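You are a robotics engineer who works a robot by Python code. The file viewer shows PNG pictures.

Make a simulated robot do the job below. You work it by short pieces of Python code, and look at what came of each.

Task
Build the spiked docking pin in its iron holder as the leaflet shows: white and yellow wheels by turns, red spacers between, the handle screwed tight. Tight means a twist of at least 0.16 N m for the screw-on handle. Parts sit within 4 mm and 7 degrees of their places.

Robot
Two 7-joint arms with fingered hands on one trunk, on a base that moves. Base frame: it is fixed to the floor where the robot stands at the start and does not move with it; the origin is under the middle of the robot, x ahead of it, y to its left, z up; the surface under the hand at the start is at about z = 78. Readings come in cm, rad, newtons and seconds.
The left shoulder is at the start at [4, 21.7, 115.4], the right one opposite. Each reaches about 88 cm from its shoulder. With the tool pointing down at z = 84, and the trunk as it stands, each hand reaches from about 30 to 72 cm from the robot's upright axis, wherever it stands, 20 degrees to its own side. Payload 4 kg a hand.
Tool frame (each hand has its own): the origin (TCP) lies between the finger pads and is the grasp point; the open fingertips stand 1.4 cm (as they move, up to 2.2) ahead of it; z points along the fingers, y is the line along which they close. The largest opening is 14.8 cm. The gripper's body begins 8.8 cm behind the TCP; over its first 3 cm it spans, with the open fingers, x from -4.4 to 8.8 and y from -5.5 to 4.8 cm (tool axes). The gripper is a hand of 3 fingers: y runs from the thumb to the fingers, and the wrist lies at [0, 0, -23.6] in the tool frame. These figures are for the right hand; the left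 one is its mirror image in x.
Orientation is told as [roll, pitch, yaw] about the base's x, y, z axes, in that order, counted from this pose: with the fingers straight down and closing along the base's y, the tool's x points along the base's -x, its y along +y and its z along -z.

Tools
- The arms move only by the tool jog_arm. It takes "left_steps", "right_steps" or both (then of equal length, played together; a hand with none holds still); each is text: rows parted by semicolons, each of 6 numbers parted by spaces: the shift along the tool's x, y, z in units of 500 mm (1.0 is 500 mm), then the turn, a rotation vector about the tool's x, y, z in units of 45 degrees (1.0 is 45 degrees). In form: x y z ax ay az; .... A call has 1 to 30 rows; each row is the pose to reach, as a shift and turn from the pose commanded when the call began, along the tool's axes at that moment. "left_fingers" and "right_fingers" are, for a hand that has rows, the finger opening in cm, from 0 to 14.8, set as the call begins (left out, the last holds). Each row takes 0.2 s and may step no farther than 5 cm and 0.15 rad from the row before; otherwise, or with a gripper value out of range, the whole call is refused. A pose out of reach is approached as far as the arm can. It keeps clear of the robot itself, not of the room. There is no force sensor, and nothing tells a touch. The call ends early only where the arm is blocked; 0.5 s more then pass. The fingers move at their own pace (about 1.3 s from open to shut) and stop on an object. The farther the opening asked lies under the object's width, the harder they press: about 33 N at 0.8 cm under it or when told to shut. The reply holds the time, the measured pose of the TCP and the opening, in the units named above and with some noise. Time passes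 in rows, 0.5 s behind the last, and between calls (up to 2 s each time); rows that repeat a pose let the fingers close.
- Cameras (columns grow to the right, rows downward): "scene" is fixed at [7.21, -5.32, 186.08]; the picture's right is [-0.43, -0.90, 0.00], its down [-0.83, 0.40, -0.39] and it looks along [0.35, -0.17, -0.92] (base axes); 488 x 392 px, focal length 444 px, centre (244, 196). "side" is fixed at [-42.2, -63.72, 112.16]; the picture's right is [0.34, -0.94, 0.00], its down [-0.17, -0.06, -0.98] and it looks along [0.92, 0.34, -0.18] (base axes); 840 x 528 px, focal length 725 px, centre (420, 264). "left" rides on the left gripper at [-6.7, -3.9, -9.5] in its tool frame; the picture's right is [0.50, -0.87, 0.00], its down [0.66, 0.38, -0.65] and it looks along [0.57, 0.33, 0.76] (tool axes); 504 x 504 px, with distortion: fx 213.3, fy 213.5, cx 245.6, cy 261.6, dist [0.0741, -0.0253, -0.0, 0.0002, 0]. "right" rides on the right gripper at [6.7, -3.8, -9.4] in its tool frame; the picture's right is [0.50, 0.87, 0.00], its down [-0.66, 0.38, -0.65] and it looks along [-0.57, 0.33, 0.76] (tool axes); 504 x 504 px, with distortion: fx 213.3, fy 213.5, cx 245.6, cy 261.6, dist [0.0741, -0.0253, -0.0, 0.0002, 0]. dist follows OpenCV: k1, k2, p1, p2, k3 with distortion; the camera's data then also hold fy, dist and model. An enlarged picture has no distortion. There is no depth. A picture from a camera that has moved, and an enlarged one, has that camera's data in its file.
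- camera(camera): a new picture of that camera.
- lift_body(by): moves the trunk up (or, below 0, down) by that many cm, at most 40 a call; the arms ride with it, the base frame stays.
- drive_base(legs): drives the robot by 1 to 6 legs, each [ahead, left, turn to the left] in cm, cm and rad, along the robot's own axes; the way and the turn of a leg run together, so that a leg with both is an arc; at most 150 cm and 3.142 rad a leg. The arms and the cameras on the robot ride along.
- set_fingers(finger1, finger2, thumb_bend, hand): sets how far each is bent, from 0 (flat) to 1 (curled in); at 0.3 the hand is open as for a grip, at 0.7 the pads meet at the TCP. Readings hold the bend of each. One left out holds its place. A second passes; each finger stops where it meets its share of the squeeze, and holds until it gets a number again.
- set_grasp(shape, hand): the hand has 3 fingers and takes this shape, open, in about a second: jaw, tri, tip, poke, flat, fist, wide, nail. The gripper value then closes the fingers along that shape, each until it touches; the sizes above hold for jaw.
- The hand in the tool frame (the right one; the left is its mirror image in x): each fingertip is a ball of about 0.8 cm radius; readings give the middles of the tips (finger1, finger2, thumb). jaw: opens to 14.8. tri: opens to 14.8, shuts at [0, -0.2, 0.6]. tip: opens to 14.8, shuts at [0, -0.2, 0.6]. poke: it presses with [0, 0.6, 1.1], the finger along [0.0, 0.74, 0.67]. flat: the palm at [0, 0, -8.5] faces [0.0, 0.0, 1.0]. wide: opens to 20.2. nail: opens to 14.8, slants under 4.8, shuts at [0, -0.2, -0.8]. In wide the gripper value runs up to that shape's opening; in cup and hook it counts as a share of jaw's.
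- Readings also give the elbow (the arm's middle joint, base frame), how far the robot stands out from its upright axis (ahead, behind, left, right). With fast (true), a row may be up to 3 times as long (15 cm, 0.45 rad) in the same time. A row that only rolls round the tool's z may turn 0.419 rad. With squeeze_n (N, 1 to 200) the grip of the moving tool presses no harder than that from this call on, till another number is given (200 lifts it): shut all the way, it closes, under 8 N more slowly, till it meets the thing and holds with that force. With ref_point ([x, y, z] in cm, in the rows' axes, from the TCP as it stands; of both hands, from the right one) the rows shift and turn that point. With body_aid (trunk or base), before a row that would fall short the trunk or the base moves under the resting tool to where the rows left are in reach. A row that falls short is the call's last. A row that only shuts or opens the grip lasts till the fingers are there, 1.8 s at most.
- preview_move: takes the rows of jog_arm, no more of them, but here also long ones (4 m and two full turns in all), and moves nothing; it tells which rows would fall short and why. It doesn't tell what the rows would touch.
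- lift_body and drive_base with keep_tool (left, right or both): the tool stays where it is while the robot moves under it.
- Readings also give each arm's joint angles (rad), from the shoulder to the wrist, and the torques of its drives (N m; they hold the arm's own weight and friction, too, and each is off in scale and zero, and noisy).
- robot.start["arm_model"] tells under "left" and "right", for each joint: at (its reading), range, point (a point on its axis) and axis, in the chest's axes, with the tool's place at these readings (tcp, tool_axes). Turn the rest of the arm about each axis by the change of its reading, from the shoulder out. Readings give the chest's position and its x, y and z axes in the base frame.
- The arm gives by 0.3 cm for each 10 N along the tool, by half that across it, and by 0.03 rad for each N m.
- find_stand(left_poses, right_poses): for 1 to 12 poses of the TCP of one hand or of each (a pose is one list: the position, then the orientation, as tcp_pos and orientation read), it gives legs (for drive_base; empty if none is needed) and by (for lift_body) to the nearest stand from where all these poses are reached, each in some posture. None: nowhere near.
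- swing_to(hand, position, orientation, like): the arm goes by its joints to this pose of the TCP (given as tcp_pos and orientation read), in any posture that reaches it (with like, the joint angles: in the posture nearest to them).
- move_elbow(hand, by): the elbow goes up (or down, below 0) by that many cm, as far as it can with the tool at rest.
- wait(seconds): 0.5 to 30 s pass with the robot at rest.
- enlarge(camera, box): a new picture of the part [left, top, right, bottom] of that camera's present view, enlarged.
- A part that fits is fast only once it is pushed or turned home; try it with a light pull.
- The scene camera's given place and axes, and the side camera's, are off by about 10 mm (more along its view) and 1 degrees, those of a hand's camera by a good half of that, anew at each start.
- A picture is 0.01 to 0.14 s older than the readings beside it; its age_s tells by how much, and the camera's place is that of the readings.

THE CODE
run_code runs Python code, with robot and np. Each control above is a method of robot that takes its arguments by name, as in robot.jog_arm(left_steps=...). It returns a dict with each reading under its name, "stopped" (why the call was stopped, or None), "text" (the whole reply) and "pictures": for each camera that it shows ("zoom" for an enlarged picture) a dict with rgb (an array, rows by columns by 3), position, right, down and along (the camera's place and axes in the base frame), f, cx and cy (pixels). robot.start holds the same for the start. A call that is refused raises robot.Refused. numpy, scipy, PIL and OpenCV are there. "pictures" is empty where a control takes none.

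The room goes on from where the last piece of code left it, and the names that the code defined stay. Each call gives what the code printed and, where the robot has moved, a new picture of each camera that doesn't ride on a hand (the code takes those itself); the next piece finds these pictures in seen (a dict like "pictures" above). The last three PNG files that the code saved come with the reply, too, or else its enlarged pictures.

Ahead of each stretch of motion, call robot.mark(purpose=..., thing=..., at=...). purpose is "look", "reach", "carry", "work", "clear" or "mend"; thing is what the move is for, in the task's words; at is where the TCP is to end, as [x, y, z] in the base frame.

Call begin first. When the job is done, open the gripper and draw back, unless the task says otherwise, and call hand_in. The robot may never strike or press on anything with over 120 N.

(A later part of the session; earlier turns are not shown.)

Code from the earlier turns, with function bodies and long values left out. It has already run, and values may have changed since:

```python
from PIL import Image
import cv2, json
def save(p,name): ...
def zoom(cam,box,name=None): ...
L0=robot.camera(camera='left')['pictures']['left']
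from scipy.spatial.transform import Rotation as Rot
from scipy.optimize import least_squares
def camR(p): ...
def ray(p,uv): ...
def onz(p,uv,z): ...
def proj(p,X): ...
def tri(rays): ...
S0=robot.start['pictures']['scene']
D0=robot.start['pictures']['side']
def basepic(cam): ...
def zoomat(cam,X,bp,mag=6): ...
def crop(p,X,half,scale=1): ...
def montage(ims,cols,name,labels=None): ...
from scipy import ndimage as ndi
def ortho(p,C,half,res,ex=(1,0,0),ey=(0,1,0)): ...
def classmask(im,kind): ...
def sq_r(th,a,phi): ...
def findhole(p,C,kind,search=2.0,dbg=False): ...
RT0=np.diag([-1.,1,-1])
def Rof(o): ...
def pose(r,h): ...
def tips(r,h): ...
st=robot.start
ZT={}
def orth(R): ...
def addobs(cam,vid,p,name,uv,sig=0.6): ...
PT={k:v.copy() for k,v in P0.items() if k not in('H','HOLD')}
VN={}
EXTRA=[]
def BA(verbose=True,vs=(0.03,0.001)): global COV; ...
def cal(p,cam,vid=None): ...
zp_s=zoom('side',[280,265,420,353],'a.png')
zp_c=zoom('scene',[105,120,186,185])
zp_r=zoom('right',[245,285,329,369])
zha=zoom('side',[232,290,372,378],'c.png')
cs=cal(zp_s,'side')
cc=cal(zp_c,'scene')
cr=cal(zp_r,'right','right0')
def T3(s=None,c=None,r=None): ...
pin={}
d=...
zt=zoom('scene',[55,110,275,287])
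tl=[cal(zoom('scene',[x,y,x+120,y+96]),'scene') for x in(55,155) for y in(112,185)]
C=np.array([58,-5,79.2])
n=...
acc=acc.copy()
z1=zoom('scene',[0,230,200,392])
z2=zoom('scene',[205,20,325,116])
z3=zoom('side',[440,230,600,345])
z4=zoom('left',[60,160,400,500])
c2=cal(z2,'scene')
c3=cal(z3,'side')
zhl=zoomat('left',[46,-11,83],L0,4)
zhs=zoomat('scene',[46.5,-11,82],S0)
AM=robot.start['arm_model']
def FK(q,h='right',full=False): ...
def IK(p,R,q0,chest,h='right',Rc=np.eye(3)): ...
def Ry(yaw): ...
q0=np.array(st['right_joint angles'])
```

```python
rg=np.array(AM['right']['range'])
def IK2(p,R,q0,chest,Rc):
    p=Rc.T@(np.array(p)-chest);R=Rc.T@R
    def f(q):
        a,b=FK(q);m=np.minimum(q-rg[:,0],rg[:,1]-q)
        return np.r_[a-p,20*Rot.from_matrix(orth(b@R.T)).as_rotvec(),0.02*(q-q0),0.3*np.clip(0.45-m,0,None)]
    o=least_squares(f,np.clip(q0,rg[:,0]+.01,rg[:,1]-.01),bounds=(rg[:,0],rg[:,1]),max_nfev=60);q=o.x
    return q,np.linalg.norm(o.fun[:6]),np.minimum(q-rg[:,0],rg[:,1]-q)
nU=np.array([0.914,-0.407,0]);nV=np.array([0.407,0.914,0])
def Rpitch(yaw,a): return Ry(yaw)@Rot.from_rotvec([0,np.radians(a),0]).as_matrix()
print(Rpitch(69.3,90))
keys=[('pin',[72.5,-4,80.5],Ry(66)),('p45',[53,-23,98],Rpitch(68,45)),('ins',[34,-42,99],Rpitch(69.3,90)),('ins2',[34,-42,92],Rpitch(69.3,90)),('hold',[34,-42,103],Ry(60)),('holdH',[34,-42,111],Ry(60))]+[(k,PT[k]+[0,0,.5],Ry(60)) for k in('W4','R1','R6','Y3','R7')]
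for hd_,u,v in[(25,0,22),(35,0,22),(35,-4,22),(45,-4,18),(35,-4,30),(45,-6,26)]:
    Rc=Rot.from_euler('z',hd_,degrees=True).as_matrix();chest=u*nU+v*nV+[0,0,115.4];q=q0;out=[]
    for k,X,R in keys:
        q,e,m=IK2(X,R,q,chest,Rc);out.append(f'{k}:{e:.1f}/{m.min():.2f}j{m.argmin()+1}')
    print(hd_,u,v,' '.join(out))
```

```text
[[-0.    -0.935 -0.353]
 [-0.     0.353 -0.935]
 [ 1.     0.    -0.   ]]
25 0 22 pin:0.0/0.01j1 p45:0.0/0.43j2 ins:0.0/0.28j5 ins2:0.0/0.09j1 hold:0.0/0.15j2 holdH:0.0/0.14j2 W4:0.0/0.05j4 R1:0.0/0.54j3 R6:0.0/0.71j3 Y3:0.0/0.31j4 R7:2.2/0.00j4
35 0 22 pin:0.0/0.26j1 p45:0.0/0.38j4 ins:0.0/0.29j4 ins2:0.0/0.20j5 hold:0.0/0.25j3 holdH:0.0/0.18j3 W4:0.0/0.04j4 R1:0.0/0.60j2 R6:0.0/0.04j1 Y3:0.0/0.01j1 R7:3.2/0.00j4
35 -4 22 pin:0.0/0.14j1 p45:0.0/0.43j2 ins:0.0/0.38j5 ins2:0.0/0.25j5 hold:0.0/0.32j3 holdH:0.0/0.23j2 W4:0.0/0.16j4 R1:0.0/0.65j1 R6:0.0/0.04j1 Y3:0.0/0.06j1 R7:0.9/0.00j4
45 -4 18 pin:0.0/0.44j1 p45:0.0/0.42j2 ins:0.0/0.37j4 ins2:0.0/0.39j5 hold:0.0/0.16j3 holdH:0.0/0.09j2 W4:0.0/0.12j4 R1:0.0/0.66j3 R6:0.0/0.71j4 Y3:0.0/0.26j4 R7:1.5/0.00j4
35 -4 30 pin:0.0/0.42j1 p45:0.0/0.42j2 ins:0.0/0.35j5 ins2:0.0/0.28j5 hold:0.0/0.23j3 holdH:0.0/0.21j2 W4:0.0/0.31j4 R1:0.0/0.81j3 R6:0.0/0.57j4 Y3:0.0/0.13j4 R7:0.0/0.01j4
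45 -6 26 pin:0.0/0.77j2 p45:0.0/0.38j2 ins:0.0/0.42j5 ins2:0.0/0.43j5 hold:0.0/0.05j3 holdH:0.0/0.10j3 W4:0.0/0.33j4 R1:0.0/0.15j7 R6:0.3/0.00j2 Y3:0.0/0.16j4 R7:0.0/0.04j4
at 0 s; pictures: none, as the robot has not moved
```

```python
def _rod(a,t):
    K=np.array([[0,-a[2],a[1]],[a[2],0,-a[0]],[-a[1],a[0],0]]);return np.eye(3)+np.sin(t)*K+(1-np.cos(t))*K@K
_m=AM['right'];_A=np.array(_m['axis']);_A/=np.linalg.norm(_A,axis=1,keepdims=True);_P=np.array(_m['point']);_at=np.array(_m['at']);_tR=orth(np.array(_m['tool_axes']).T);_tp=np.array(_m['tcp'])
def FKJ(q):
    R=np.eye(3);t=np.zeros(3);ax=[];ps=[]
    for i in range(7):
        ax.append(R@_A[i]);ps.append(R@_P[i]+t);Q=_rod(_A[i],q[i]-_at[i]);t=t+R@(_P[i]-Q@_P[i]);R=R@Q
    p=R@_tp+t;ax=np.array(ax);ps=np.array(ps)
    return p,R@_tR,np.vstack([np.cross(ax,p-ps).T,20*ax.T]),ps
def IK3(p,R,q,chest,Rc,it=60,push=0.15):
    p=Rc.T@(np.array(p)-chest);R=Rc.T@R;q=np.array(q,float)
    for k in range(it):
        a,b,J,_=FKJ(q);e=np.r_[p-a,20*cv2.Rodrigues(R@b.T)[0].ravel()]
        Ji=J.T@np.linalg.inv(J@J.T+0.5*np.eye(6));dq=Ji@e
        g=np.exp(-(q-rg[:,0])/.2)-np.exp(-(rg[:,1]-q)/.2);g[3]=0;g[6]=0
        nv=np.linalg.svd(J)[2][-1]
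        if k<it-5:dq+=nv*np.clip(push*(nv@g)*2,-.1,.1)
        q=q+dq*min(1,0.25/np.abs(dq).max())
    return q,np.linalg.norm(e),np.minimum(q-rg[:,0],rg[:,1]-q)
for q4 in(0.035,1,2,2.3,2.51):
    q=q0.copy();q[3]=q4;ps=FKJ(q)[3];print(q4,np.linalg.norm(ps[5]-ps[1]).round(1),end='; ')
res=[]
for hd_ in(25,35,45,55):
 for u in(-4,-9):
  for v in(16,24,32):
   for z in(115.4,121):
    Rc=Rot.from_euler('z',hd_,degrees=True).as_matrix();chest=u*nU+v*nV+[0,0,z];out=[];mm=9
    for k,X,R in keys:
        q,e,m=IK3(X,R,q0*[1,1,1,1,1,1,0],chest,Rc,40);m=m[:6];m[3]=min(rg[3,1]-q[3],q[3]-0.5);out.append(f'{k}:{m.min():.2f}j{m.argmin()+1}');mm=min(mm,m.min()-e)
    res.append((mm,hd_,u,v,z,' '.join(out)))
print()
for r_ in sorted(res,reverse=True)[:10]:print(round(r_[0],2),*r_[1:])
```

```text
0.035 64.4; 1 59.5; 2 40.5; 2.3 32.7; 2.51 27.0; code15:19: RuntimeWarning: divide by zero encountered in scalar divide
  q=q+dq*min(1,0.25/np.abs(dq).max())

0.05 25 -4 32 115.4 pin:0.08j1 p45:0.46j2 ins:0.26j5 ins2:0.16j5 hold:0.22j2 holdH:0.21j2 W4:0.33j4 R1:0.47j4 R6:0.06j1 Y3:0.08j1 R7:0.05j4
0.04 35 -4 32 115.4 pin:0.87j5 p45:0.39j2 ins:0.26j5 ins2:0.22j5 hold:0.08j2 holdH:0.09j2 W4:0.35j4 R1:0.50j4 R6:0.24j1 Y3:0.10j4 R7:0.04j4
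-0.0 45 -4 32 115.4 pin:0.74j2 p45:0.26j2 ins:0.31j5 ins2:0.38j5 hold:-0.00j2 holdH:0.03j2 W4:0.23j3 R1:0.37j3 R6:0.45j4 Y3:0.02j4 R7:0.07j4
-0.01 35 -9 24 115.4 pin:-0.01j1 p45:0.48j2 ins:0.37j5 ins2:0.27j5 hold:0.11j2 holdH:0.11j2 W4:0.35j4 R1:0.30j4 R6:0.06j1 Y3:0.14j1 R7:0.12j4
-0.01 45 -4 32 121 pin:0.85j2 p45:0.38j2 ins:0.37j5 ins2:0.44j5 hold:0.03j2 holdH:-0.01j2 W4:0.07j3 R1:0.20j3 R6:0.54j4 Y3:0.13j4 R7:0.12j3
-0.02 35 -4 32 121 pin:0.74j5 p45:0.48j2 ins:0.24j5 ins2:0.17j5 hold:0.12j2 holdH:0.07j2 W4:0.37j3 R1:0.37j4 R6:0.03j1 Y3:-0.02j1 R7:0.15j4
-0.02 45 -9 24 115.4 pin:0.68j4 p45:0.40j2 ins:0.38j5 ins2:0.39j5 hold:-0.01j2 holdH:-0.02j2 W4:0.37j2 R1:0.31j4 R6:0.28j1 Y3:0.28j4 R7:0.11j4
-0.03 45 -9 24 121 pin:0.58j4 p45:0.50j2 ins:0.39j5 ins2:0.37j5 hold:0.05j2 holdH:-0.03j2 W4:0.37j3 R1:0.14j4 R6:0.04j1 Y3:0.10j1 R7:0.21j4
-0.04 35 -4 24 115.4 pin:0.19j1 p45:0.44j2 ins:0.31j5 ins2:0.23j5 hold:-0.03j2 holdH:0.00j2 W4:0.19j4 R1:0.69j4 R6:0.08j1 Y3:0.10j1 R7:-0.04j4
-0.04 35 -4 16 115.4 pin:0.01j1 p45:0.46j2 ins:0.33j4 ins2:0.23j5 hold:-0.02j2 holdH:0.02j2 W4:0.10j4 R1:0.78j4 R6:-0.04j1 Y3:0.00j1 R7:-0.03j4
at 0 s; pictures: none, as the robot has not moved
```

```python
import warnings; warnings.filterwarnings('ignore')
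def usearm(h):
    global _m,_A,_P,_at,_tR,_tp
    _m=AM[h];_A=np.array(_m['axis']);_A/=np.linalg.norm(_A,axis=1,keepdims=True);_P=np.array(_m['point']);_at=np.array(_m['at']);_tR=orth(np.array(_m['tool_axes']).T);_tp=np.array(_m['tcp'])
rng=np.random.default_rng(0)
def fams(X,R,chest,Rc,n=40):
    out=[]
    for i in range(n):
        q=rg[:,0]+rng.random(7)*(rg[:,1]-rg[:,0]);q,e,m=IK3(X,R,q,chest,Rc,80);q=(q+np.pi)%(2*np.pi)-np.pi;m=np.minimum(q-rg[:,0],rg[:,1]-q)
        if e<0.05 and m[:6].min()>0.05 and not any(np.abs(q-o)[:6].max()<0.8 for o in out): out.append(q)
    return out
usearm('right');chest=24*nV+[0,0,115.4]
for q in fams([50,-15,90],Ry(60),chest,np.eye(3),80): print(q.round(2),'elbow',(FKJ(q)[3][3]+chest).round(0))
```

```text
[ 2.06 -0.23  2.28  2.02 -1.56 -1.01  2.42] elbow [ 46.   7. 131.]
[ 1.22  1.2  -1.2   2.02 -2.35  2.05  0.63] elbow [ 28. -33. 111.]
[-0.81  2.18  0.41  2.02 -1.68  1.14  0.97] elbow [ 31. -29. 129.]
[ 1.12  1.19 -1.06  2.02  2.19 -2.13 -1.1 ] elbow [ 28. -32. 110.]
[-0.81  2.18  0.42  2.02  2.08 -1.15 -1.55] elbow [ 31. -29. 129.]
[ 2.06 -0.23  2.28  2.02  1.04  1.02 -1.27] elbow [ 46.   7. 131.]
at 0 s; pictures: none, as the robot has not moved
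```

```python
seeds=dict(low=[1.22,1.2,-1.2,2.02,-2.35,2.05,0.63],low2=[1.12,1.19,-1.06,2.02,2.19,-2.13,-1.1])
for nm,sd_ in seeds.items():
  for hd_,u,v in[(0,0,24),(0,0,20),(-12,3,24),(15,-2,20)]:
    Rc=Rot.from_euler('z',hd_,degrees=True).as_matrix();chest=u*nU+v*nV+[0,0,115.4];out=[]
    for k,X,R in keys:
        q,e,m=IK3(X,R,sd_,chest,Rc,60);m=m[:6];m[3]=min(rg[3,1]-q[3],q[3]-0.5);el=Rc@FKJ(q)[3][3]+chest;out.append(f'{k}:{m.min()-e:.2f}j{m.argmin()+1}z{el[2]:.0f}')
    print(nm,hd_,u,v,' '.join(out))
usearm('left');ql=np.array(st['left_joint angles'])
keysL=[('pin',[72.5,-4,80.5],Ry(-114)),('ins2',[34,-42,92],Rpitch(-110.7,-90))]+[(k,X,Ry(-60)) for k,X,R in keys[4:]]
for hd_,u,v in[(-50,-4,0),(-45,0,-8),(-24,5,-14),(-60,-4,0)]:
    Rc=Rot.from_euler('z',hd_,degrees=True).as_matrix();chest=u*nU+v*nV+[0,0,115.4];out=[]
    for k,X,R in keysL:
        q,e,m=IK3(X,R,ql,chest,Rc,60);m=m[:6];m[3]=min(rg[3,1]-q[3],q[3]-0.5);el=Rc@FKJ(q)[3][3]+chest;out.append(f'{k}:{m.min()-e:.2f}j{m.argmin()+1}z{el[2]:.0f}')
    print('L',hd_,u,v,' '.join(out))
usearm('right')
P12=[[72.5,-4,80.3,0,0,1.15],[34,-42,110,0,0,1],[34,-42,95,0,0,1]]+[[*PT[k][:2],79.3,0,0,1] for k in('R1','R6','Y3','R7','W4')]
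print(robot.find_stand(right_poses=P12)['text'])
```

```text
low 0 0 24 pin:0.41j4z109 p45:0.25j3z126 ins:-0.56j3z124 ins2:-0.40j3z118 hold:0.69j2z123 holdH:0.58j2z128 W4:0.22j4z111 R1:0.51j4z109 R6:0.66j5z109 Y3:0.56j5z109 R7:0.12j4z109
low 0 0 20 pin:0.27j4z109 p45:0.28j3z126 ins:-0.49j3z125 ins2:-0.36j3z118 hold:0.72j6z122 holdH:0.60j2z128 W4:0.21j4z109 R1:0.53j4z109 R6:0.60j2z109 Y3:0.59j5z109 R7:0.16j4z109
low -12 3 24 pin:0.25j4z109 p45:0.32j3z127 ins:-0.41j3z125 ins2:-0.33j3z118 hold:0.37j5z117 holdH:0.18j6z122 W4:0.25j4z109 R1:0.44j4z109 R6:0.44j2z109 Y3:0.56j2z109 R7:0.17j4z109
low 15 -2 20 pin:0.58j4z109 p45:0.13j3z125 ins:-0.89j3z124 ins2:-0.55j3z118 hold:0.38j2z124 holdH:0.36j2z128 W4:0.15j4z116 R1:0.68j4z110 R6:0.64j5z109 Y3:0.54j5z109 R7:0.05j4z109
low2 0 0 24 pin:0.41j4z104 p45:0.31j3z125 ins:-0.49j3z123 ins2:-0.29j3z117 hold:0.39j5z123 holdH:0.18j5z130 W4:0.22j4z109 R1:0.51j4z104 R6:0.70j2z103 Y3:0.61j4z102 R7:0.12j4z104
low2 0 0 20 pin:0.27j4z105 p45:0.31j3z126 ins:-0.43j3z124 ins2:-0.28j3z117 hold:0.38j5z123 holdH:0.18j5z131 W4:0.22j4z107 R1:0.53j4z104 R6:0.58j2z103 Y3:0.72j2z102 R7:0.16j4z103
low2 -12 3 24 pin:0.25j4z105 p45:0.37j3z126 ins:-0.33j3z124 ins2:-0.22j3z117 hold:0.27j5z117 holdH:0.02j5z123 W4:0.25j4z104 R1:0.44j4z103 R6:0.44j2z103 Y3:0.58j2z102 R7:0.17j4z102
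low2 15 -2 20 pin:0.58j4z104 p45:0.17j3z124 ins:-0.88j3z124 ins2:-0.49j3z117 hold:0.38j2z124 holdH:0.17j5z129 W4:0.15j4z116 R1:0.68j4z107 R6:0.89j6z103 Y3:0.55j4z103 R7:0.05j4z107
L -50 -4 0 pin:0.39j4z112 ins2:0.73j5z100 hold:0.47j2z125 holdH:0.36j4z130 W4:0.47j4z111 R1:-0.25j4z109 R6:0.79j3z114 Y3:0.42j4z115 R7:0.22j4z111
L -45 0 -8 pin:0.48j4z112 ins2:0.68j4z101 hold:0.62j2z126 holdH:0.58j2z131 W4:0.29j4z111 R1:0.39j4z110 R6:0.77j3z114 Y3:0.49j4z116 R7:0.12j4z112
L -24 5 -14 pin:0.13j4z111 ins2:0.67j3z104 hold:0.35j2z126 holdH:0.33j2z132 W4:0.36j4z111 R1:0.16j4z109 R6:0.79j4z112 Y3:0.66j4z113 R7:0.22j4z111
L -60 -4 0 pin:0.59j4z113 ins2:0.71j5z98 hold:0.74j2z125 holdH:0.65j4z130 W4:0.33j4z111 R1:0.35j4z110 R6:0.69j3z115 Y3:0.38j4z118 R7:0.11j4z112
legs: [[7.5, 7.5, 0.0], [0.0, 0.0, 0.524]]
by: 10.0
at 0 s; pictures: scene, side
```

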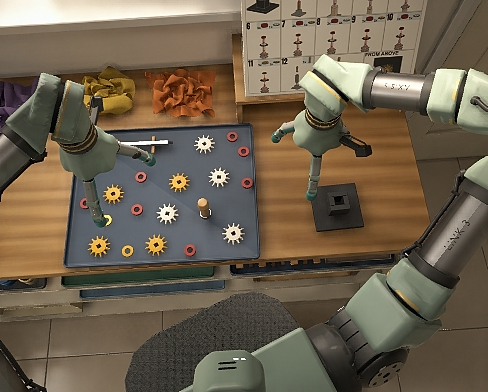

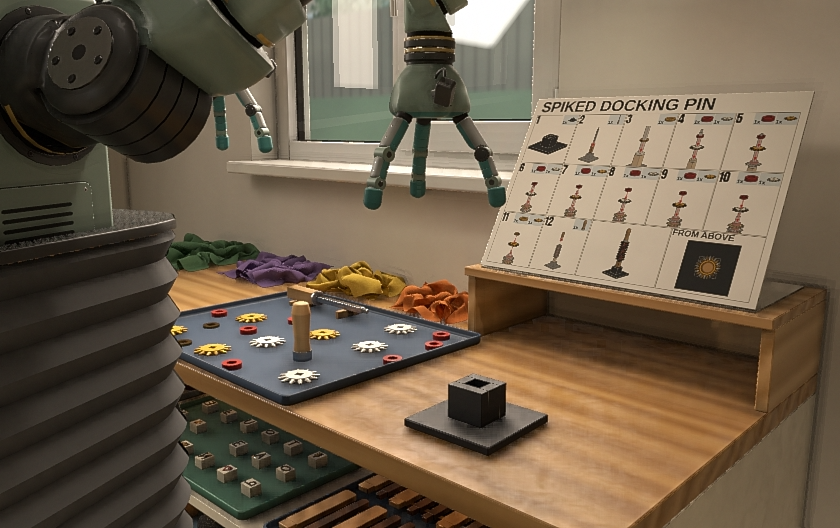

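```python
for i in range(3):
    r=robot.camera(camera='left');print(r['text'][:900] if i==0 else '', r.get('left_tcp_pos'),r.get('left_orientation'),r['pictures']['left']['position'])
cS=cal(S0,'scene')
print([onz(cS,uv,97).round(0) for uv in[(127,385),(135,350),(160,325),(205,305),(235,294),(265,296),(298,330)]])
usearm('left')
keysL=[('pin',[72.5,-4,80.3],Ry(-114)),('p45',[53,-23,98],Rpitch(-112,-45)),('ins',[34,-42,98],Rpitch(-110.7,-90)),('ins2',[34,-42,92],Rpitch(-110.7,-90))]+[(k,X,Ry(-60)) for k,X,R in keys[4:]]+[('R7up',PT['R7']+[0,0,12],Ry(-60))]
Rc=Rot.from_euler('z',-40,degrees=True).as_matrix();chest=np.array([-4.5,-12,115.4])
for k,X,R in keysL:
    q,e,m=IK3(X,R,ql,chest,Rc,60);print(k,q.round(2),round(e,2),'elbow',(Rc@FKJ(q)[3][3]+chest).round(0))
```

```text
taken None None [ 57.3   -0.6  119.01]
 None None [ 57.3   -0.6  119.01]
 None None [ 57.3   -0.6  119.01]
[array([17., 16., 97.]), array([22., 13., 97.]), array([24.,  7., 97.]), array([23., -3., 97.]), array([23., -9., 97.]), array([ 20., -14.,  97.]), array([ 11., -16.,  97.])]
pin [ 1.42  0.92 -1.78  0.79 -1.85  1.52 -3.45] 0.0 elbow [ 48.   8. 111.]
p45 [ 1.43  1.18 -1.41  1.67 -1.37  1.27 -2.84] 0.0 elbow [ 46.  17. 114.]
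ins [ 1.21  0.86 -1.68  1.96 -2.14 -0.3  -1.24] 0.0 elbow [ 47.   6. 106.]
ins2 [ 1.12  0.81 -1.73  1.84 -2.17 -0.43 -1.23] 0.0 elbow [ 47.   5. 103.]
hold [ 1.87  0.24 -1.67  1.54 -1.88  1.89 -1.24] 0.0 elbow [ 42. -15. 126.]
holdH [ 2.02  0.21 -1.67  1.42 -1.8   2.02 -1.39] 0.0 elbow [ 40. -15. 131.]
W4 [ 1.43  0.97 -1.87  2.22 -2.34  1.55 -1.06] 0.0 elbow [ 48.  10. 111.]
R1 [ 1.42  0.53 -1.75  0.85 -1.95  1.55 -2.06] 0.0 elbow [ 47.  -6. 110.]
R6 [ 1.37  1.46 -1.78  1.34 -1.89  1.39 -2.45] 0.0 elbow [ 40.  26. 113.]
Y3 [ 1.35  1.74 -1.82  1.89 -2.06  1.32 -2.11] 0.0 elbow [ 33.  33. 115.]
R7 [ 1.33  1.33 -1.82  2.35 -2.4   1.52 -1.28] 0.0 elbow [ 43.  22. 112.]
R7up [ 1.67  1.39 -1.73  2.44 -2.18  1.84 -1.45] 0.0 elbow [ 42.  24. 116.]
at 0 s; pictures: none, as the robot has not moved
```

```python
robot.mark(purpose='reach',thing='pin (spindle)',at=[72.8,-3.7,80.7])
r=robot.drive_base(legs=[[-0.6,-12.8,-0.70]],keep_tool='left')
print(r['text'])
LAST=r
```

```text
time_s: 6.3
left_tcp_pos: [50.66, 3.3, 109.51]
left_orientation: [-0.005, 0.004, -0.006]
left_gripper_width: 14.8
left_shape: jaw
left_bend: [0.3, 0.3, 0.3]
left_fingertips: [[-7.18, 4.07, 0.61], [7.13, 3.99, 0.58], [-0.04, -8.29, 0.56]]
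left_joint angles: [2.569, 1.435, -2.056, 1.932, -2.356, 2.639, -1.431]
left_joint torques: [6.15, -11.8, 7.39, -1.12, 0.0, 0.07, 0.0]
left_elbow: [39.81, 26.14, 121.2]
right_tcp_pos: [2.64, -62.9, 104.3]
right_orientation: [0.0, 0.001, -0.712]
right_gripper_width: 14.79
right_shape: jaw
right_bend: [0.3, 0.3, 0.3]
right_fingertips: [[7.16, 4.1, 0.62], [-7.14, 4.1, 0.61], [0.03, -8.23, 0.6]]
right_joint angles: [-0.412, 2.292, 0.382, 2.049, -1.415, 1.393, 1.831]
right_joint torques: [10.59, 8.88, 5.49, -1.88, -0.03, 0.02, -0.06]
right_elbow: [-23.49, -58.81, 137.02]
trunk travel left (down, up): [-32.5, 18.1]
robot x, y, heading: [-4.33, -11.34, -0.71]
stands out: [47.5, 27.6, 64.3, 56.4]
chest position: [-4.44, -11.38, 115.41]
chest axes: [[0.7586, -0.6515, -0.0028], [0.6515, 0.7586, -0.0008], [0.0027, -0.0012, 1.0]]
at 6 s; pictures: scene, side
```

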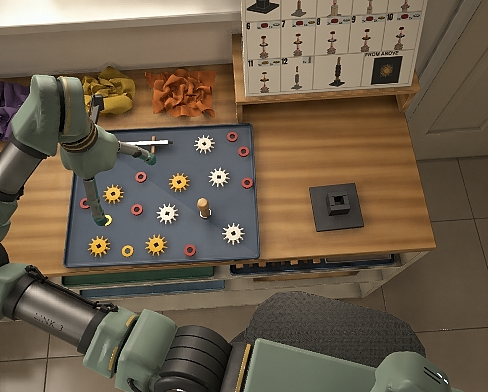

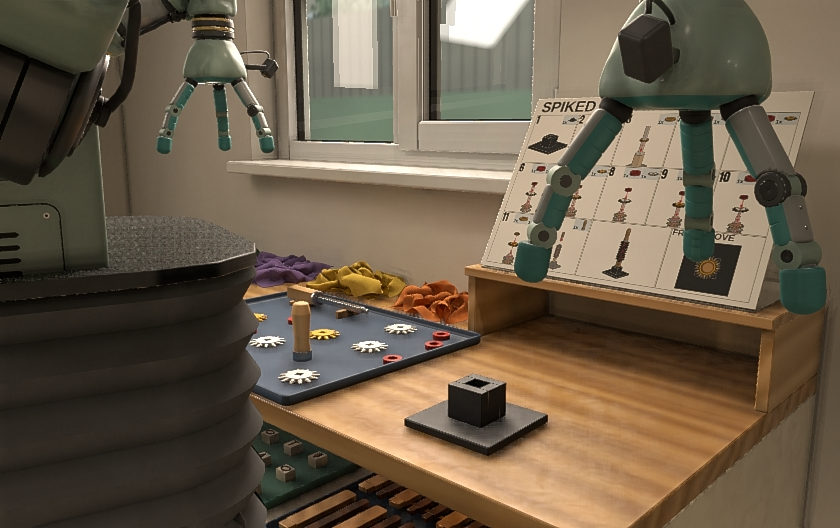

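```python
for h in('left','right'):
    p,R=pose(LAST,h);b=basepic(h);print(h,R.T@(b['position']-p),(R.T@camR(b)).ravel().round(4))
    if h=='right': R1p=b; save(b,'a.png')
STATIC=set(k for k in PT if len(k)==2)
def survey(cam,vid,ks=None,search=0.8,show=None,minpx=12):
    b=basepic(cam);cb=cal(b,cam);H,W=b['rgb'].shape[:2];n=0;ims=[];lab=[]
    for k in sorted(ks or STATIC):
        X=PT[k];v=X-cb['position'];dist=np.linalg.norm(v)
        if v@cb['along']/dist<0.55: continue
        uv=proj(cb,X)
        if not(minpx<uv[0]<W-minpx and minpx<uv[1]<H-minpx): continue
        mag=min(6,max(1.5,W/(b['f']*7/dist)))
        z=zoomat(cam,X,cb,mag);cz=cal(z,cam)
        try:o=findhole(cz,X,k[0],search=search,dbg=True)
        except Exception: o=None
        rr=0.525 if k[0] in'WY' else 0.74
        if o and o['n']>=105 and o['err']<0.01 and abs(o['r']-rr)<0.04:
            addobs(cam,vid,z,k,proj(cz,o['X']),0.4+0.004*z['f']/dist);n+=1;ims.append(o['im']);lab.append(k)
            if k[0] in'WY': PHI.setdefault(k,[]).append((cam,vid,np.degrees(o['phi'])))
    if show and ims: montage(ims,9,show,lab)
    return lab
PHI={}
print(survey('left','left1'),survey('right','right1'))
sd=BA()
print(VN)
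z=zoomat('right',[34,-42,82],R1p,5);save(z,'b.png');zr1=z
```

```text
left [-6.815 -3.977 -9.568] [ 0.499  0.657  0.564 -0.866  0.377  0.327  0.002 -0.652  0.758]
right [ 6.576 -3.686 -9.343] [ 0.503 -0.655 -0.564  0.864  0.381  0.328  0.    -0.653  0.758]
['B1', 'B2', 'R5', 'R6', 'R7', 'W3', 'W4', 'Y2', 'Y3', 'Y4'] ['W4', 'Y1']
scene [-0.767  0.456  1.855] [-0.492 -0.585  1.105] sd [0.281 0.357 0.515] [0.105 0.15  0.204] rms 0.39
side [-0.308  0.351 -0.01 ] [-0.257 -0.419 -0.059] sd [0.324 0.37  0.428] [0.026 0.215 0.045] rms 0.26
left [-0.206  0.062  0.956] [-0.399 -0.377 -0.417] sd [0.291 0.318 0.418] [0.227 0.161 0.181] rms 0.32
right [-0.51   0.163 -1.081] [0.237 0.004 0.073] sd [0.318 0.281 0.36 ] [0.072 0.15  0.173] rms 0.32
ties {'zB': np.float64(78.474), 'zH': np.float64(82.77), 'zR': np.float64(78.875), 'zW': np.float64(78.876)} sd [0.409 0.401 0.408 0.408]
bad []
{'left0': array([-0.025,  0.037, -0.036, -0.   ,  0.   , -0.001]), 'right0': array([-0.003, -0.004,  0.004,  0.   ,  0.   , -0.001]), 'left1': array([ 0.023, -0.036,  0.039,  0.   , -0.   ,  0.001]), 'right1': array([ 0.   ,  0.005, -0.006, -0.   , -0.   ,  0.001])}
at 6 s; pictures: a.png, b.png
```

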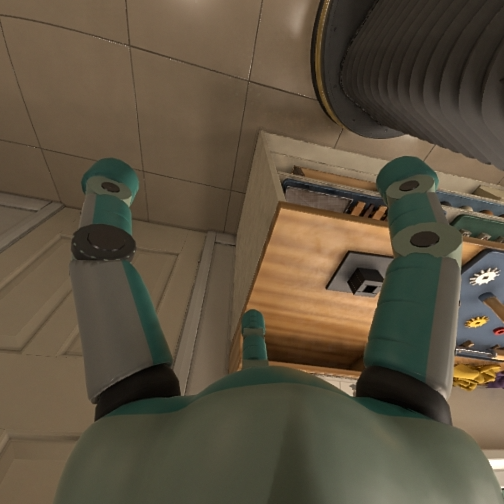

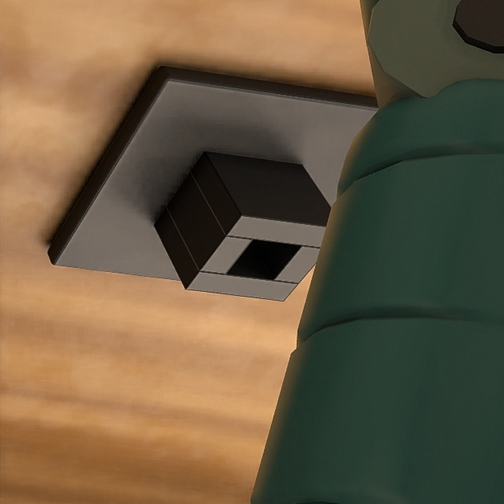

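```python
def Rs(s): return Ry(s[3])@Rot.from_euler('YX',[s[4],s[5]],degrees=True).as_matrix()
CMD=np.array([50.62,3.4,109.55,0,0,0.])
LOG=[]
def plan(wps,step=4.5,astep=8.0,blend=5.0,s0=None,end=0.35,start=0.5):
    pts=[np.array(CMD if s0 is None else s0,float)]+[np.array(list(w)+[0]*(6-len(w)),float) for w in wps]
    def L(a,b): return max(np.linalg.norm((b-a)[:3])/step,np.linalg.norm((b-a)[3:])/astep,1e-9)
    bl=blend if hasattr(blend,'__len__') else [blend]*len(pts)
    D=[pts[0]]
    for i in range(1,len(pts)-1):
        a,b,c=pts[i-1:i+2];la=max(np.linalg.norm((b-a)[:3]),1e-6);lc=max(np.linalg.norm((c-b)[:3]),1e-6);r_=bl[i-1]
        p0=b+(a-b)*min(r_/la,0.5);p2=b+(c-b)*min(r_/lc,0.5)
        for t in np.linspace(0,1,12): D.append((1-t)**2*p0+2*t*(1-t)*b+t*t*p2)
    D.append(pts[-1]);D=np.array(D);cum=np.r_[0,np.cumsum([L(a,b) for a,b in zip(D[:-1],D[1:])])];tot=cum[-1]
    n=1
    while True:
        w=np.array([min(1,start+0.35*i,end+0.3*(n-1-i)) for i in range(n)])
        if w.sum()>=tot:break
        n+=1
    s=np.cumsum(w)/w.sum()*tot
    return np.stack([np.interp(s,cum,D[:,j]) for j in range(6)],1)
def rowtxt(S,s0=None):
    s0=CMD if s0 is None else s0;R0_=Rs(s0);out=[]
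    for s in S:
        out.append(' '.join('%.6f'%v for v in np.r_[R0_.T@(s[:3]-s0[:3])/50,Rot.from_matrix(R0_.T@Rs(s)).as_rotvec()/(np.pi/4)]))
    return '; '.join(out)
def state(p,R):
    e=Rot.from_matrix(RT0.T@R).as_euler('ZYX',degrees=True);return np.r_[p,-e[0],e[1],e[2]]
def campose(b):
    Rn=RCAM;R=orth(camR(b))@Rn.T;return np.array(b['position'])-R@PCAM,R
RCAM=orth(np.array([[0.5,0.6555,0.566],[-0.866,0.3784,0.327],[0,-0.6536,0.757]]));PCAM=np.array([-6.72,-3.9,-9.47])
def run(S,fingers=None,quiet=False,**kw):
    global CMD,LAST
    S=np.atleast_2d(S)
    for i in range(0,len(S),30):
        a=dict(left_steps=rowtxt(S[i:i+30]),**kw)
        if fingers is not None and i==0:a['left_fingers']=fingers
        r=robot.jog_arm(**a);CMD=S[i:i+30][-1].copy();LAST=r
        if r['stopped']: print('STOPPED',r['stopped']);break
    m=state(*pose(r,'left'));d=m-CMD;d[3]=(d[3]+180)%360-180
    dc=state(*campose(basepic('left')))-CMD;dc[3]=(dc[3]+180)%360-180
    LOG.append(dict(cmd=CMD.copy(),d=d,dc=dc,q=r['left_joint angles'],tq=r['left_joint torques'],t=r['time_s']))
    if not quiet: print('t',r['time_s'],'cmd',CMD.round(2),'err',d.round(2),'camerr',dc.round(2),'\n  w',r['left_gripper_width'],'q',np.round(r['left_joint angles'],2),'chest z',r['chest position'][2])
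    return r
def prev(S): 
    print(robot.preview_move(left_steps=rowtxt(np.atleast_2d(S)[:30]))['text'])
PINYAW=66.4;pdir=np.array([np.cos(np.radians(PINYAW)),np.sin(np.radians(PINYAW)),0])
pc=(pin['tn']+pin['tf'])/2-[0,0,0.5]+pdir*12.55;print(pc,pc-4.4*pdir)
G=pc-4.4*pdir
S=plan([[G[0],G[1],89,PINYAW]]);print(len(S));prev(np.vstack([S,[G[0],G[1],80.5,PINYAW,0,0]]))
```

```text
[74.583  0.397 79.996] [72.821 -3.635 79.996]
10
every row is in reach
left fingertips at the last pose, as now bent (base frame): [[71.9, 4.2, 80.0], [66.1, -8.8, 80.1], [80.2, -7.3, 80.0]]
at 6 s; pictures: scene, side
```

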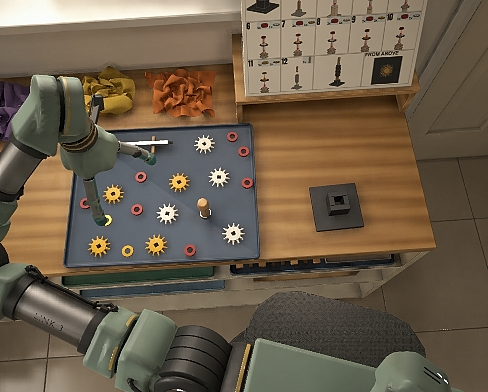

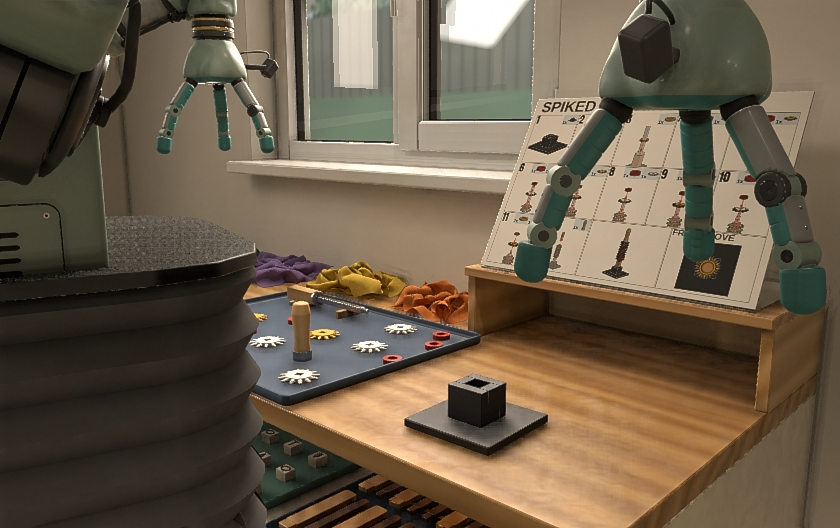

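```python
r=run(plan([[G[0],G[1],87,PINYAW]]),fingers=3.4)
print(r['left_fingertips'],r['left_bend'])
print(survey('left','left2'))
sd=BA();print(VN['left2'])
b2=basepic('left');save(b2,'a.png')
zs2=zoomat('side',[72.8,-3.6,85],cal(D0,'side'),5);save(zs2,'b.png')
```

```text
t 9.5 cmd [72.82 -3.64 87.   66.4   0.    0.  ] err [-0.17 -0.3   0.27 -0.62  0.46  0.06] camerr [-0.11 -0.22  0.27 -0.59  0.34 -0.03] 
  w 3.47 q [ 1.61  0.99 -1.84  0.91 -1.9   1.66 -0.31] chest z 115.37
[[-2.11, 1.31, 0.58], [2.14, 1.31, 0.52], [0.01, -2.5, 0.61]] [0.61, 0.61, 0.61]
['B1', 'R1', 'R2', 'R3', 'W1', 'W3', 'Y1', 'Y2']
scene [-0.672  0.325  1.81 ] [-0.51  -0.538  1.26 ] sd [0.219 0.228 0.37 ] [0.089 0.112 0.093] rms 0.39
side [-0.399  0.295 -0.116] [-0.255 -0.264 -0.025] sd [0.21  0.349 0.243] [0.024 0.096 0.025] rms 0.25
left [-0.035  0.015  0.8  ] [-0.371 -0.475 -0.308] sd [0.064 0.24  0.27 ] [0.071 0.081 0.087] rms 0.28
right [-0.615  0.111 -1.224] [ 0.234 -0.092  0.203] sd [0.115 0.245 0.287] [0.066 0.079 0.086] rms 0.33
ties {'zB': np.float64(78.558), 'zH': np.float64(82.851), 'zR': np.float64(78.957), 'zW': np.float64(78.959)} sd [0.354 0.354 0.354 0.354]
bad []
[-0.001 -0.002 -0.     0.     0.    -0.   ]
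at 9 s; pictures: scene, side, a.png, b.png
```

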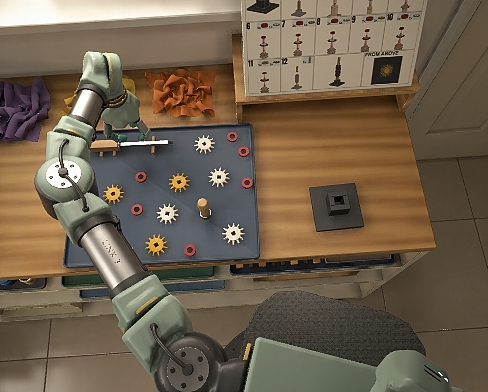

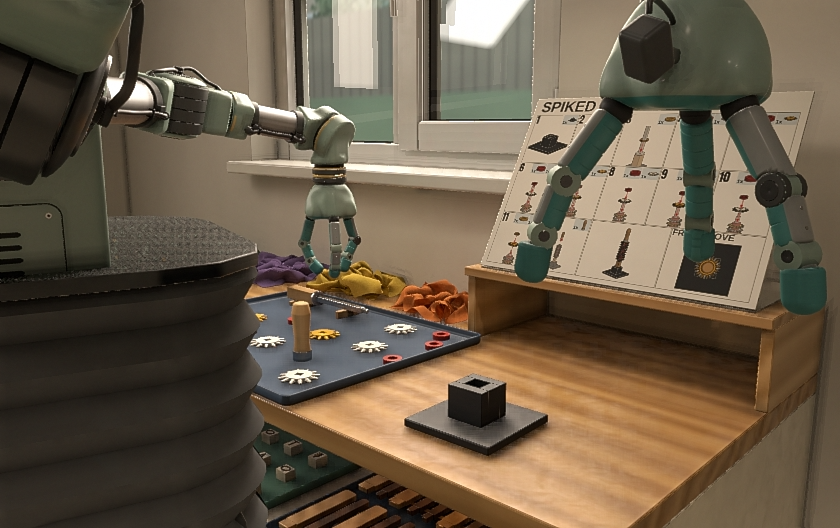

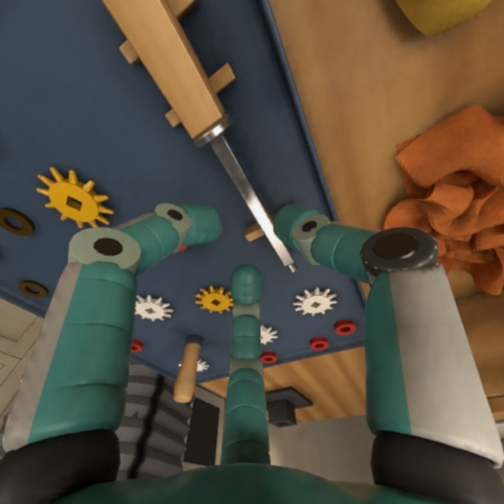

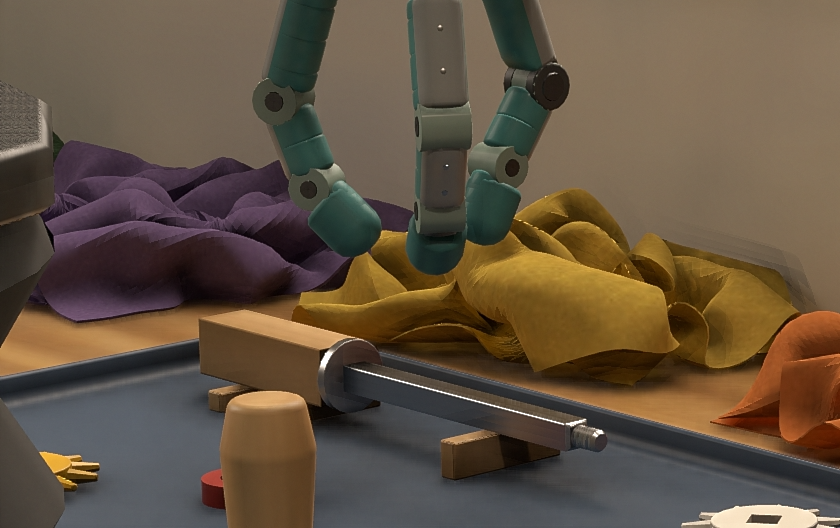

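```python
def M4(p,R): T=np.eye(4);T[:3,:3]=R;T[:3,3]=p;return T
def S4(s): return M4(s[:3],Rs(s))
VIRT=S4(CMD);TRK=[]
def track():
    global CMD
    b=basepic('left');pc_,Rc_=campose(b);pm,Rm=pose(LAST,'left')
    TRK.append((VIRT.copy(),(pc_+pm)/2,orth(Rc_+Rm)))
    V=TRK[-25:];c=np.array([50,-20,90.])
    def Tm(x): R=Rot.from_rotvec(x[3:]).as_matrix();return M4(c+x[:3]-R@c,R)
    def f(x):
        T=Tm(x);return np.concatenate([np.r_[((T@v)[:3,3]-p)/0.08,Rot.from_matrix((T@v)[:3,:3]@R.T).as_rotvec()/0.004] for v,p,R in V])
    o=least_squares(f,np.zeros(6),loss='soft_l1');A=Tm(o.x)@VIRT;s=state(A[:3,3],A[:3,:3]);s[3]+=360*np.round((CMD[3]-s[3])/360);CMD=s
def stt(p,R):
    # state with pitch near the commanded one (safe at 90 degrees)
    o=least_squares(lambda e:Rot.from_matrix(Rs(np.r_[0,0,0,e])@R.T).as_rotvec(),CMD[3:]);return np.r_[p,o.x]
def run(S,fingers=None,quiet=False,trk=True,**kw):
    global CMD,LAST,VIRT
    S=np.atleast_2d(S)
    for i in range(0,len(S),30):
        a=dict(left_steps=rowtxt(S[i:i+30]),**kw)
        if fingers is not None and i==0:a['left_fingers']=fingers
        r=robot.jog_arm(**a);new=S[i:i+30][-1].copy();VIRT=VIRT@np.linalg.inv(S4(CMD))@S4(new);CMD=new;LAST=r
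        if r['stopped']: print('STOPPED',r['stopped']);break
    pm,Rm=pose(r,'left');pc_,Rc_=campose(basepic('left'));Rk=Rs(CMD)
    d=np.r_[pm-CMD[:3],np.degrees(Rot.from_matrix(Rm@Rk.T).as_rotvec())];dc=np.r_[pc_-CMD[:3],np.degrees(Rot.from_matrix(Rc_@Rk.T).as_rotvec())]
    LOG.append(dict(cmd=CMD.copy(),d=d,dc=dc,q=r['left_joint angles'],tq=r['left_joint torques'],t=r['time_s']))
    if not quiet: print('t',r['time_s'],'cmd',CMD.round(2),'err',d.round(2),'camerr',dc.round(2),'\n  w',r['left_gripper_width'],'q',np.round(r['left_joint angles'],2),'chest z',r['chest position'][2])
    if trk and not r['stopped'] and abs(CMD[4])<60: track()
    return r
track();print(CMD)
zs=zoomat('side',[72.8,-3.6,85.5],cal(D0,'side'),6);cz=cal(zs,'side')
def drawballs(p,Xs,r_=0.8,scale=1):
    im=cv2.resize(np.asarray(p['rgb']).astype(np.uint8),None,fx=scale,fy=scale,interpolation=cv2.INTER_CUBIC)
    for X in Xs:
        v=X-p['position'];v/=np.linalg.norm(v);a=np.cross(v,[0.3,0.5,1]);a/=np.linalg.norm(a);b=np.cross(v,a);t=np.linspace(0,2*np.pi,60)[:,None]
        uv=(proj(p,X+r_*(np.cos(t)*a+np.sin(t)*b))*scale-0.5);cv2.polylines(im,[(uv*16).astype(np.int32)],True,(255,0,0),1,cv2.LINE_AA,4)
    return im
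TP=CMD[:3]+np.array(LAST['left_fingertips'])@Rs(CMD).T
i1=drawballs(cz,TP,scale=2)[100:600,400:1250]
zl=zoomat('left',TP.mean(0),cal(b2,'left'),3.2);i2=drawballs(cal(zl,'left'),TP)
montage([i1,i2],2,'a.png')
zq=zoom('side',[505,215,565,295]);i3=drawballs(cal(zq,'side'),tips(LAST,'right'));zq2=zoom('side',[765,235,835,320]);i4=drawballs(cal(zq2,'side'),tips(LAST,'right'))
montage([i3[:,200:640],i4[:,200:840]],2,'b.png')
```

```text
[72.681 -3.895 87.271 65.791  0.398  0.016]
at 9 s; pictures: a.png, b.png
```

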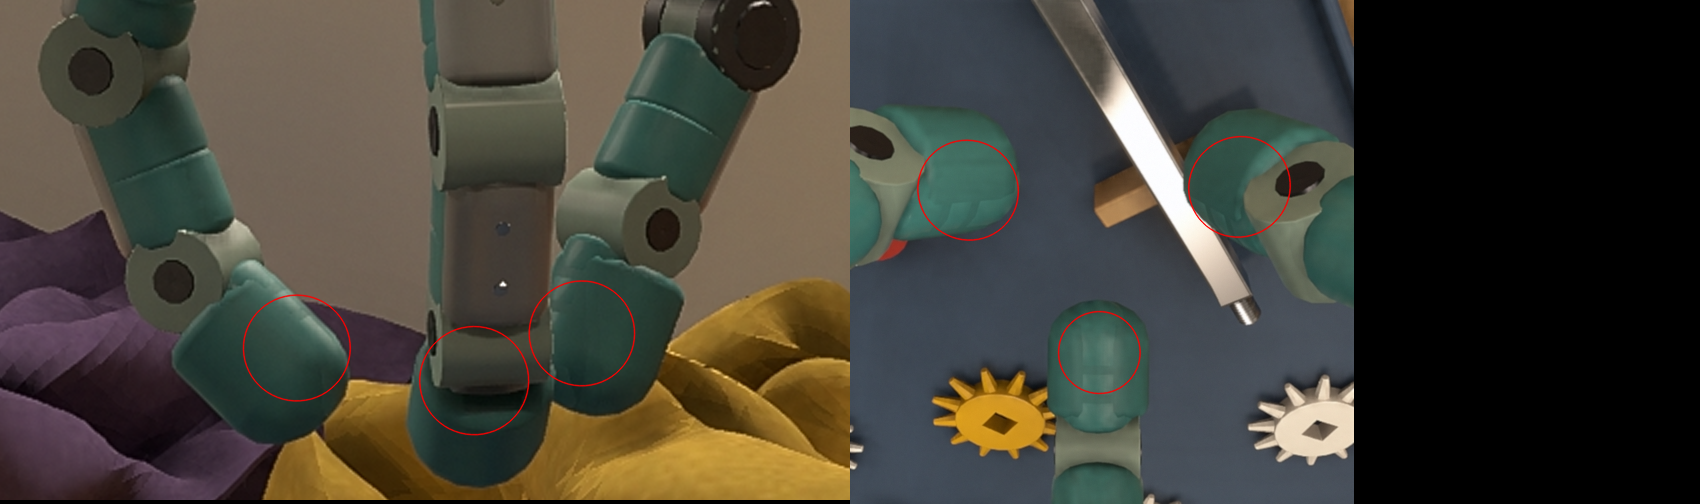

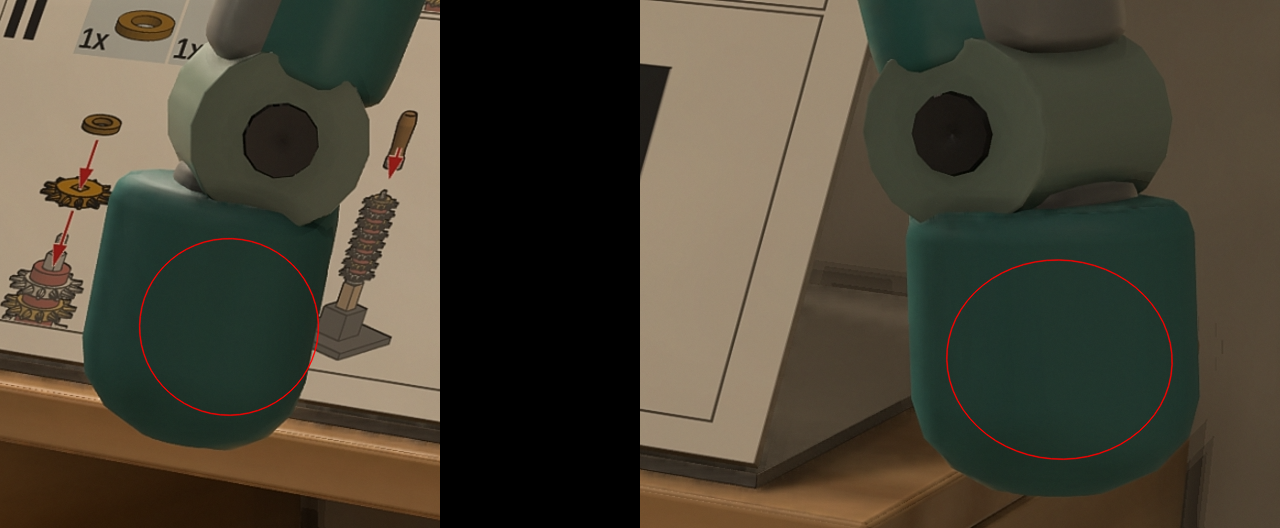

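```python
def teal(im):
    f=im.astype(float);return (f[...,1]>1.18*f[...,0])&(f[...,2]>0.95*f[...,0])&(f[...,1]>f[...,2]*0.97)&(f[...,1]>25)
def lowest(p,X):
    v=X-p['position'];v[2]=0;v/=np.linalg.norm(v);ex=np.cross(v,[0,0,1])
    im,n=ortho(p,X,2.2,0.01,ex=ex,ey=(0,0,1));m=ndi.binary_opening(teal(im),iterations=3);lb,_=ndi.label(m);m=lb==lb[n,n]
    rows=np.where(m.sum(1)>5)[0];cols=np.where(m[n])[0];return -(rows.max()-n)*0.01,(cols.min()-n)*.01,(cols.max()-n)*.01
for i in range(3): print('r0',i,lowest(cal(ZT['side','right',i],'side'),tips(st,'right')[i]))
for i in(0,2): print('l0',i,lowest(cal(ZT['side','left',i],'side'),tips(st,'left')[i]))
print('r1',lowest(cal(zq,'side'),tips(LAST,'right')[0]),lowest(cal(zq2,'side'),tips(LAST,'right')[2]))
for i in range(3): print('l2',i,lowest(cz,TP[i]))
```

```text
r0 0 (np.float64(-1.16), np.float64(-1.23), np.float64(0.75))
r0 1 (np.float64(-1.2), np.float64(-1.17), np.float64(0.81))
r0 2 (np.float64(-1.1300000000000001), np.float64(-1.05), np.float64(0.97))
l0 0 (np.float64(-1.08), np.float64(-1.12), np.float64(0.9))
l0 2 (np.float64(-1.1300000000000001), np.float64(-1.03), np.float64(0.96))
r1 (np.float64(-1.11), np.float64(-1.28), np.float64(0.77)) (np.float64(-1.1300000000000001), np.float64(-1.07), np.float64(0.98))
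l2 0 (np.float64(-1.45), np.float64(-1.83), np.float64(0.64))
l2 1 (np.float64(-2.2), np.float64(-1.93), np.float64(1.07))
l2 2 (np.float64(-2.2), np.float64(-0.44), np.float64(1.32))
at 9 s; pictures: none, as the robot has not moved
```

```python
EXTRA[:]=[lambda C,X:(X['W4'][2]-79.26)/0.04]
sd=BA()
def edgefit(model,x0,views,free=None,iters=(14,8,5,3),prior=None,show=None,sig=1.0,crop_=None):
    # model(x,view_index)-> (N,3) points, (N,3) tangents
    x=np.array(x0,float);free=list(range(len(x))) if free is None else free
    ims=[ndi.gaussian_filter(np.asarray(v['rgb']).astype(float),(sig,sig,0)) for v in views]
    for rng_ in iters:
        data=[]
        for vi,v in enumerate(views):
            P,Tn=model(x,vi);uv=proj(v,P).reshape(-1,2);t=proj(v,P+0.01*Tn).reshape(-1,2)-uv;t/=np.linalg.norm(t,axis=1,keepdims=True);nn=np.c_[-t[:,1],t[:,0]]
            s=np.arange(-rng_-1,rng_+1.01,0.5);Q=uv[:,None]+s[None,:,None]*nn[:,None]-0.5
            val=np.stack([ndi.map_coordinates(ims[vi][...,c],[Q[...,1],Q[...,0]],order=1,mode='nearest') for c in range(3)],-1)
            g=np.linalg.norm(np.gradient(np.sqrt(val+4),axis=1),axis=2);gw=g*np.exp(-0.5*(s/(rng_*0.9))**2);j=gw[:,2:-2].argmax(1)+2;I=np.arange(len(j))
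            a,b,c=g[I,j-1],g[I,j],g[I,j+1];off=s[j]+0.5*np.clip(0.5*(a-c)/(a-2*b+c-1e-9),-1,1)
            H,W=ims[vi].shape[:2];ok=(b>0.09)&(b>=a)&(b>=c)&(uv[:,0]>3)&(uv[:,1]>3)&(uv[:,0]<W-3)&(uv[:,1]<H-3)
            data.append((uv+off[:,None]*nn,nn,ok))
        def f(y):
            z=x.copy();z[free]=y;r=[]
            for vi,v in enumerate(views):
                e,nn,ok=data[vi];uv=proj(v,model(z,vi)[0]).reshape(-1,2);r.append(((uv-e)*nn).sum(1)[ok])
            if prior: r.append(np.atleast_1d(prior(z)))
            return np.concatenate(r)
        o=least_squares(f,x[free],loss='cauchy',f_scale=max(0.6,rng_/4));x[free]=o.x
    if show:
        out=[]
        for vi,v in enumerate(views):
            im=np.asarray(v['rgb']).astype(np.uint8).copy();uv=proj(v,model(x,vi)[0]).reshape(-1,2)-0.5
            for q in uv: cv2.circle(im,(int(q[0]*16),int(q[1]*16)),14,(0,255,0),-1,cv2.LINE_AA,4)
            if crop_:
                lo=np.clip(uv.min(0)-crop_,0,None).astype(int);hi=(uv.max(0)+crop_).astype(int);im=im[lo[1]:hi[1],lo[0]:hi[0]]
            out.append(im)
        hh=max(i.shape[0] for i in out);Image.fromarray(np.hstack([np.pad(i,((0,hh-i.shape[0]),(0,4),(0,0))) for i in out])).save(show)
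    return x,float(np.median(np.abs(o.fun)))
def seg(a,b,n=14,m=0.08):
    a=np.array(a,float);b=np.array(b,float);t=np.linspace(m,1-m,n)[:,None];return a+t*(b-a),np.tile((b-a)/np.linalg.norm(b-a),(n,1))
def boxedges(h,z0,z1,eye,n=14,ends=(True,True),sil=False):
    # square prism along local z; eye in local coords; returns visible edges
    P=[];T=[];N=[(1,0),(0,1),(-1,0),(0,-1)];vis=[eye[0]*a+eye[1]*b>h for a,b in N];Cn=[(h,h),(-h,h),(-h,-h),(h,-h)]
    for i in range(4):
        v=(vis[i]!=vis[(i+1)%4]) if sil else (vis[i] or vis[(i+1)%4])
        if v: p,t=seg([*Cn[i],z0],[*Cn[i],z1],n);P.append(p);T.append(t)
        for z,e,fv in((z0,ends[0],eye[2]<z0),(z1,ends[1],eye[2]>z1)):
            if e and (vis[i] or fv): p,t=seg([*Cn[i-1],z],[*Cn[i],z],6,0.15);P.append(p);T.append(t)
    return np.vstack(P),np.vstack(T)
def pinmodel_factory(views,Rref,x0,rodrange=(0.6,12.0),blockends=(True,False),parts=None):
    eyes=[(Rot.from_rotvec(x0[3:6]).as_matrix()@Rref).T@(v['position']-x0[:3]) for v in views]
    def model(x,vi):
        R=Rot.from_rotvec(x[3:6]).as_matrix()@Rref;hb,Lb,hr,Lr=x[6:10]
        A=[boxedges(hb,-Lb,-0.35,eyes[vi],ends=blockends),boxedges(hr,rodrange[0],Lr,eyes[vi],ends=(False,True),sil=True)]
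        if parts: A=[A[i] for i in parts[vi]]
        P=np.vstack([a[0] for a in A]);T=np.vstack([a[1] for a in A]);return P@R.T+x[:3],T@R.T
    return model
Rpin=np.array([np.cross([0,0,1],-pdir),[0,0,1],-pdir]).T
cl=cal(zoom('left',[90,0,330,280]),'left','left2');cS_=cal(zoom('scene',[88,125,178,165]),'scene');cD=cal(zp_s,'side')
views=[cl,cS_,cD];x0=np.r_[pc+[0,0,0.3],0,0,0,1.1,8.3,0.5,12.55]
xp,e=edgefit(pinmodel_factory(views,Rpin,x0),x0,views,show='a.png',crop_=25,iters=(16,10,6,3))
print(xp,e);Rp=Rot.from_rotvec(xp[3:6]).as_matrix()@Rpin;print(Rp,np.degrees(np.arctan2(-Rp[1,2],-Rp[0,2])))
```

```text
scene [-0.67   0.216  1.547] [-0.509 -0.541  1.261] sd [0.219 0.188 0.198] [0.089 0.112 0.093] rms 0.39
side [-0.406  0.006 -0.159] [-0.254 -0.263 -0.025] sd [0.21  0.066 0.239] [0.024 0.097 0.025] rms 0.25
left [-0.037  0.209  0.578] [-0.372 -0.475 -0.308] sd [0.064 0.072 0.064] [0.071 0.081 0.087] rms 0.28
right [-0.608  0.303 -1.444] [ 0.232 -0.092  0.203] sd [0.114 0.093 0.122] [0.066 0.079 0.086] rms 0.33
ties {'zB': np.float64(78.855), 'zH': np.float64(83.148), 'zR': np.float64(79.255), 'zW': np.float64(79.256)} sd [0.042 0.044 0.04  0.04 ]
bad []
Traceback (most recent call last):
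  File "code25", line 57, in <module>
    xp,e=edgefit(pinmodel_factory(views,Rpin,x0),x0,views,show='a.png',crop_=25,iters=(16,10,6,3))
         ~~~~~~~^^^^^^^^^^^^^^^^^^^^^^^^^^^^^^^^^^^^^^^^^^^^^^^^^^^^^^^^^^^^^^^^^^^^^^^^^^^^^^^^^^
  File "code25", line 24, in edgefit
    o=least_squares(f,x[free],loss='cauchy',f_scale=max(0.6,rng_/4));x[free]=o.x
  File "code25", line 21, in f
    e,nn,ok=data[vi];uv=proj(v,model(z,vi)[0]).reshape(-1,2);r.append(((uv-e)*nn).sum(1)[ok])
                                                                        ~~^~
ValueError: operands could not be broadcast together with shapes (106,2) (94,2)
at 9 s; pictures: 169_zoom.png, 170_zoom.png
```

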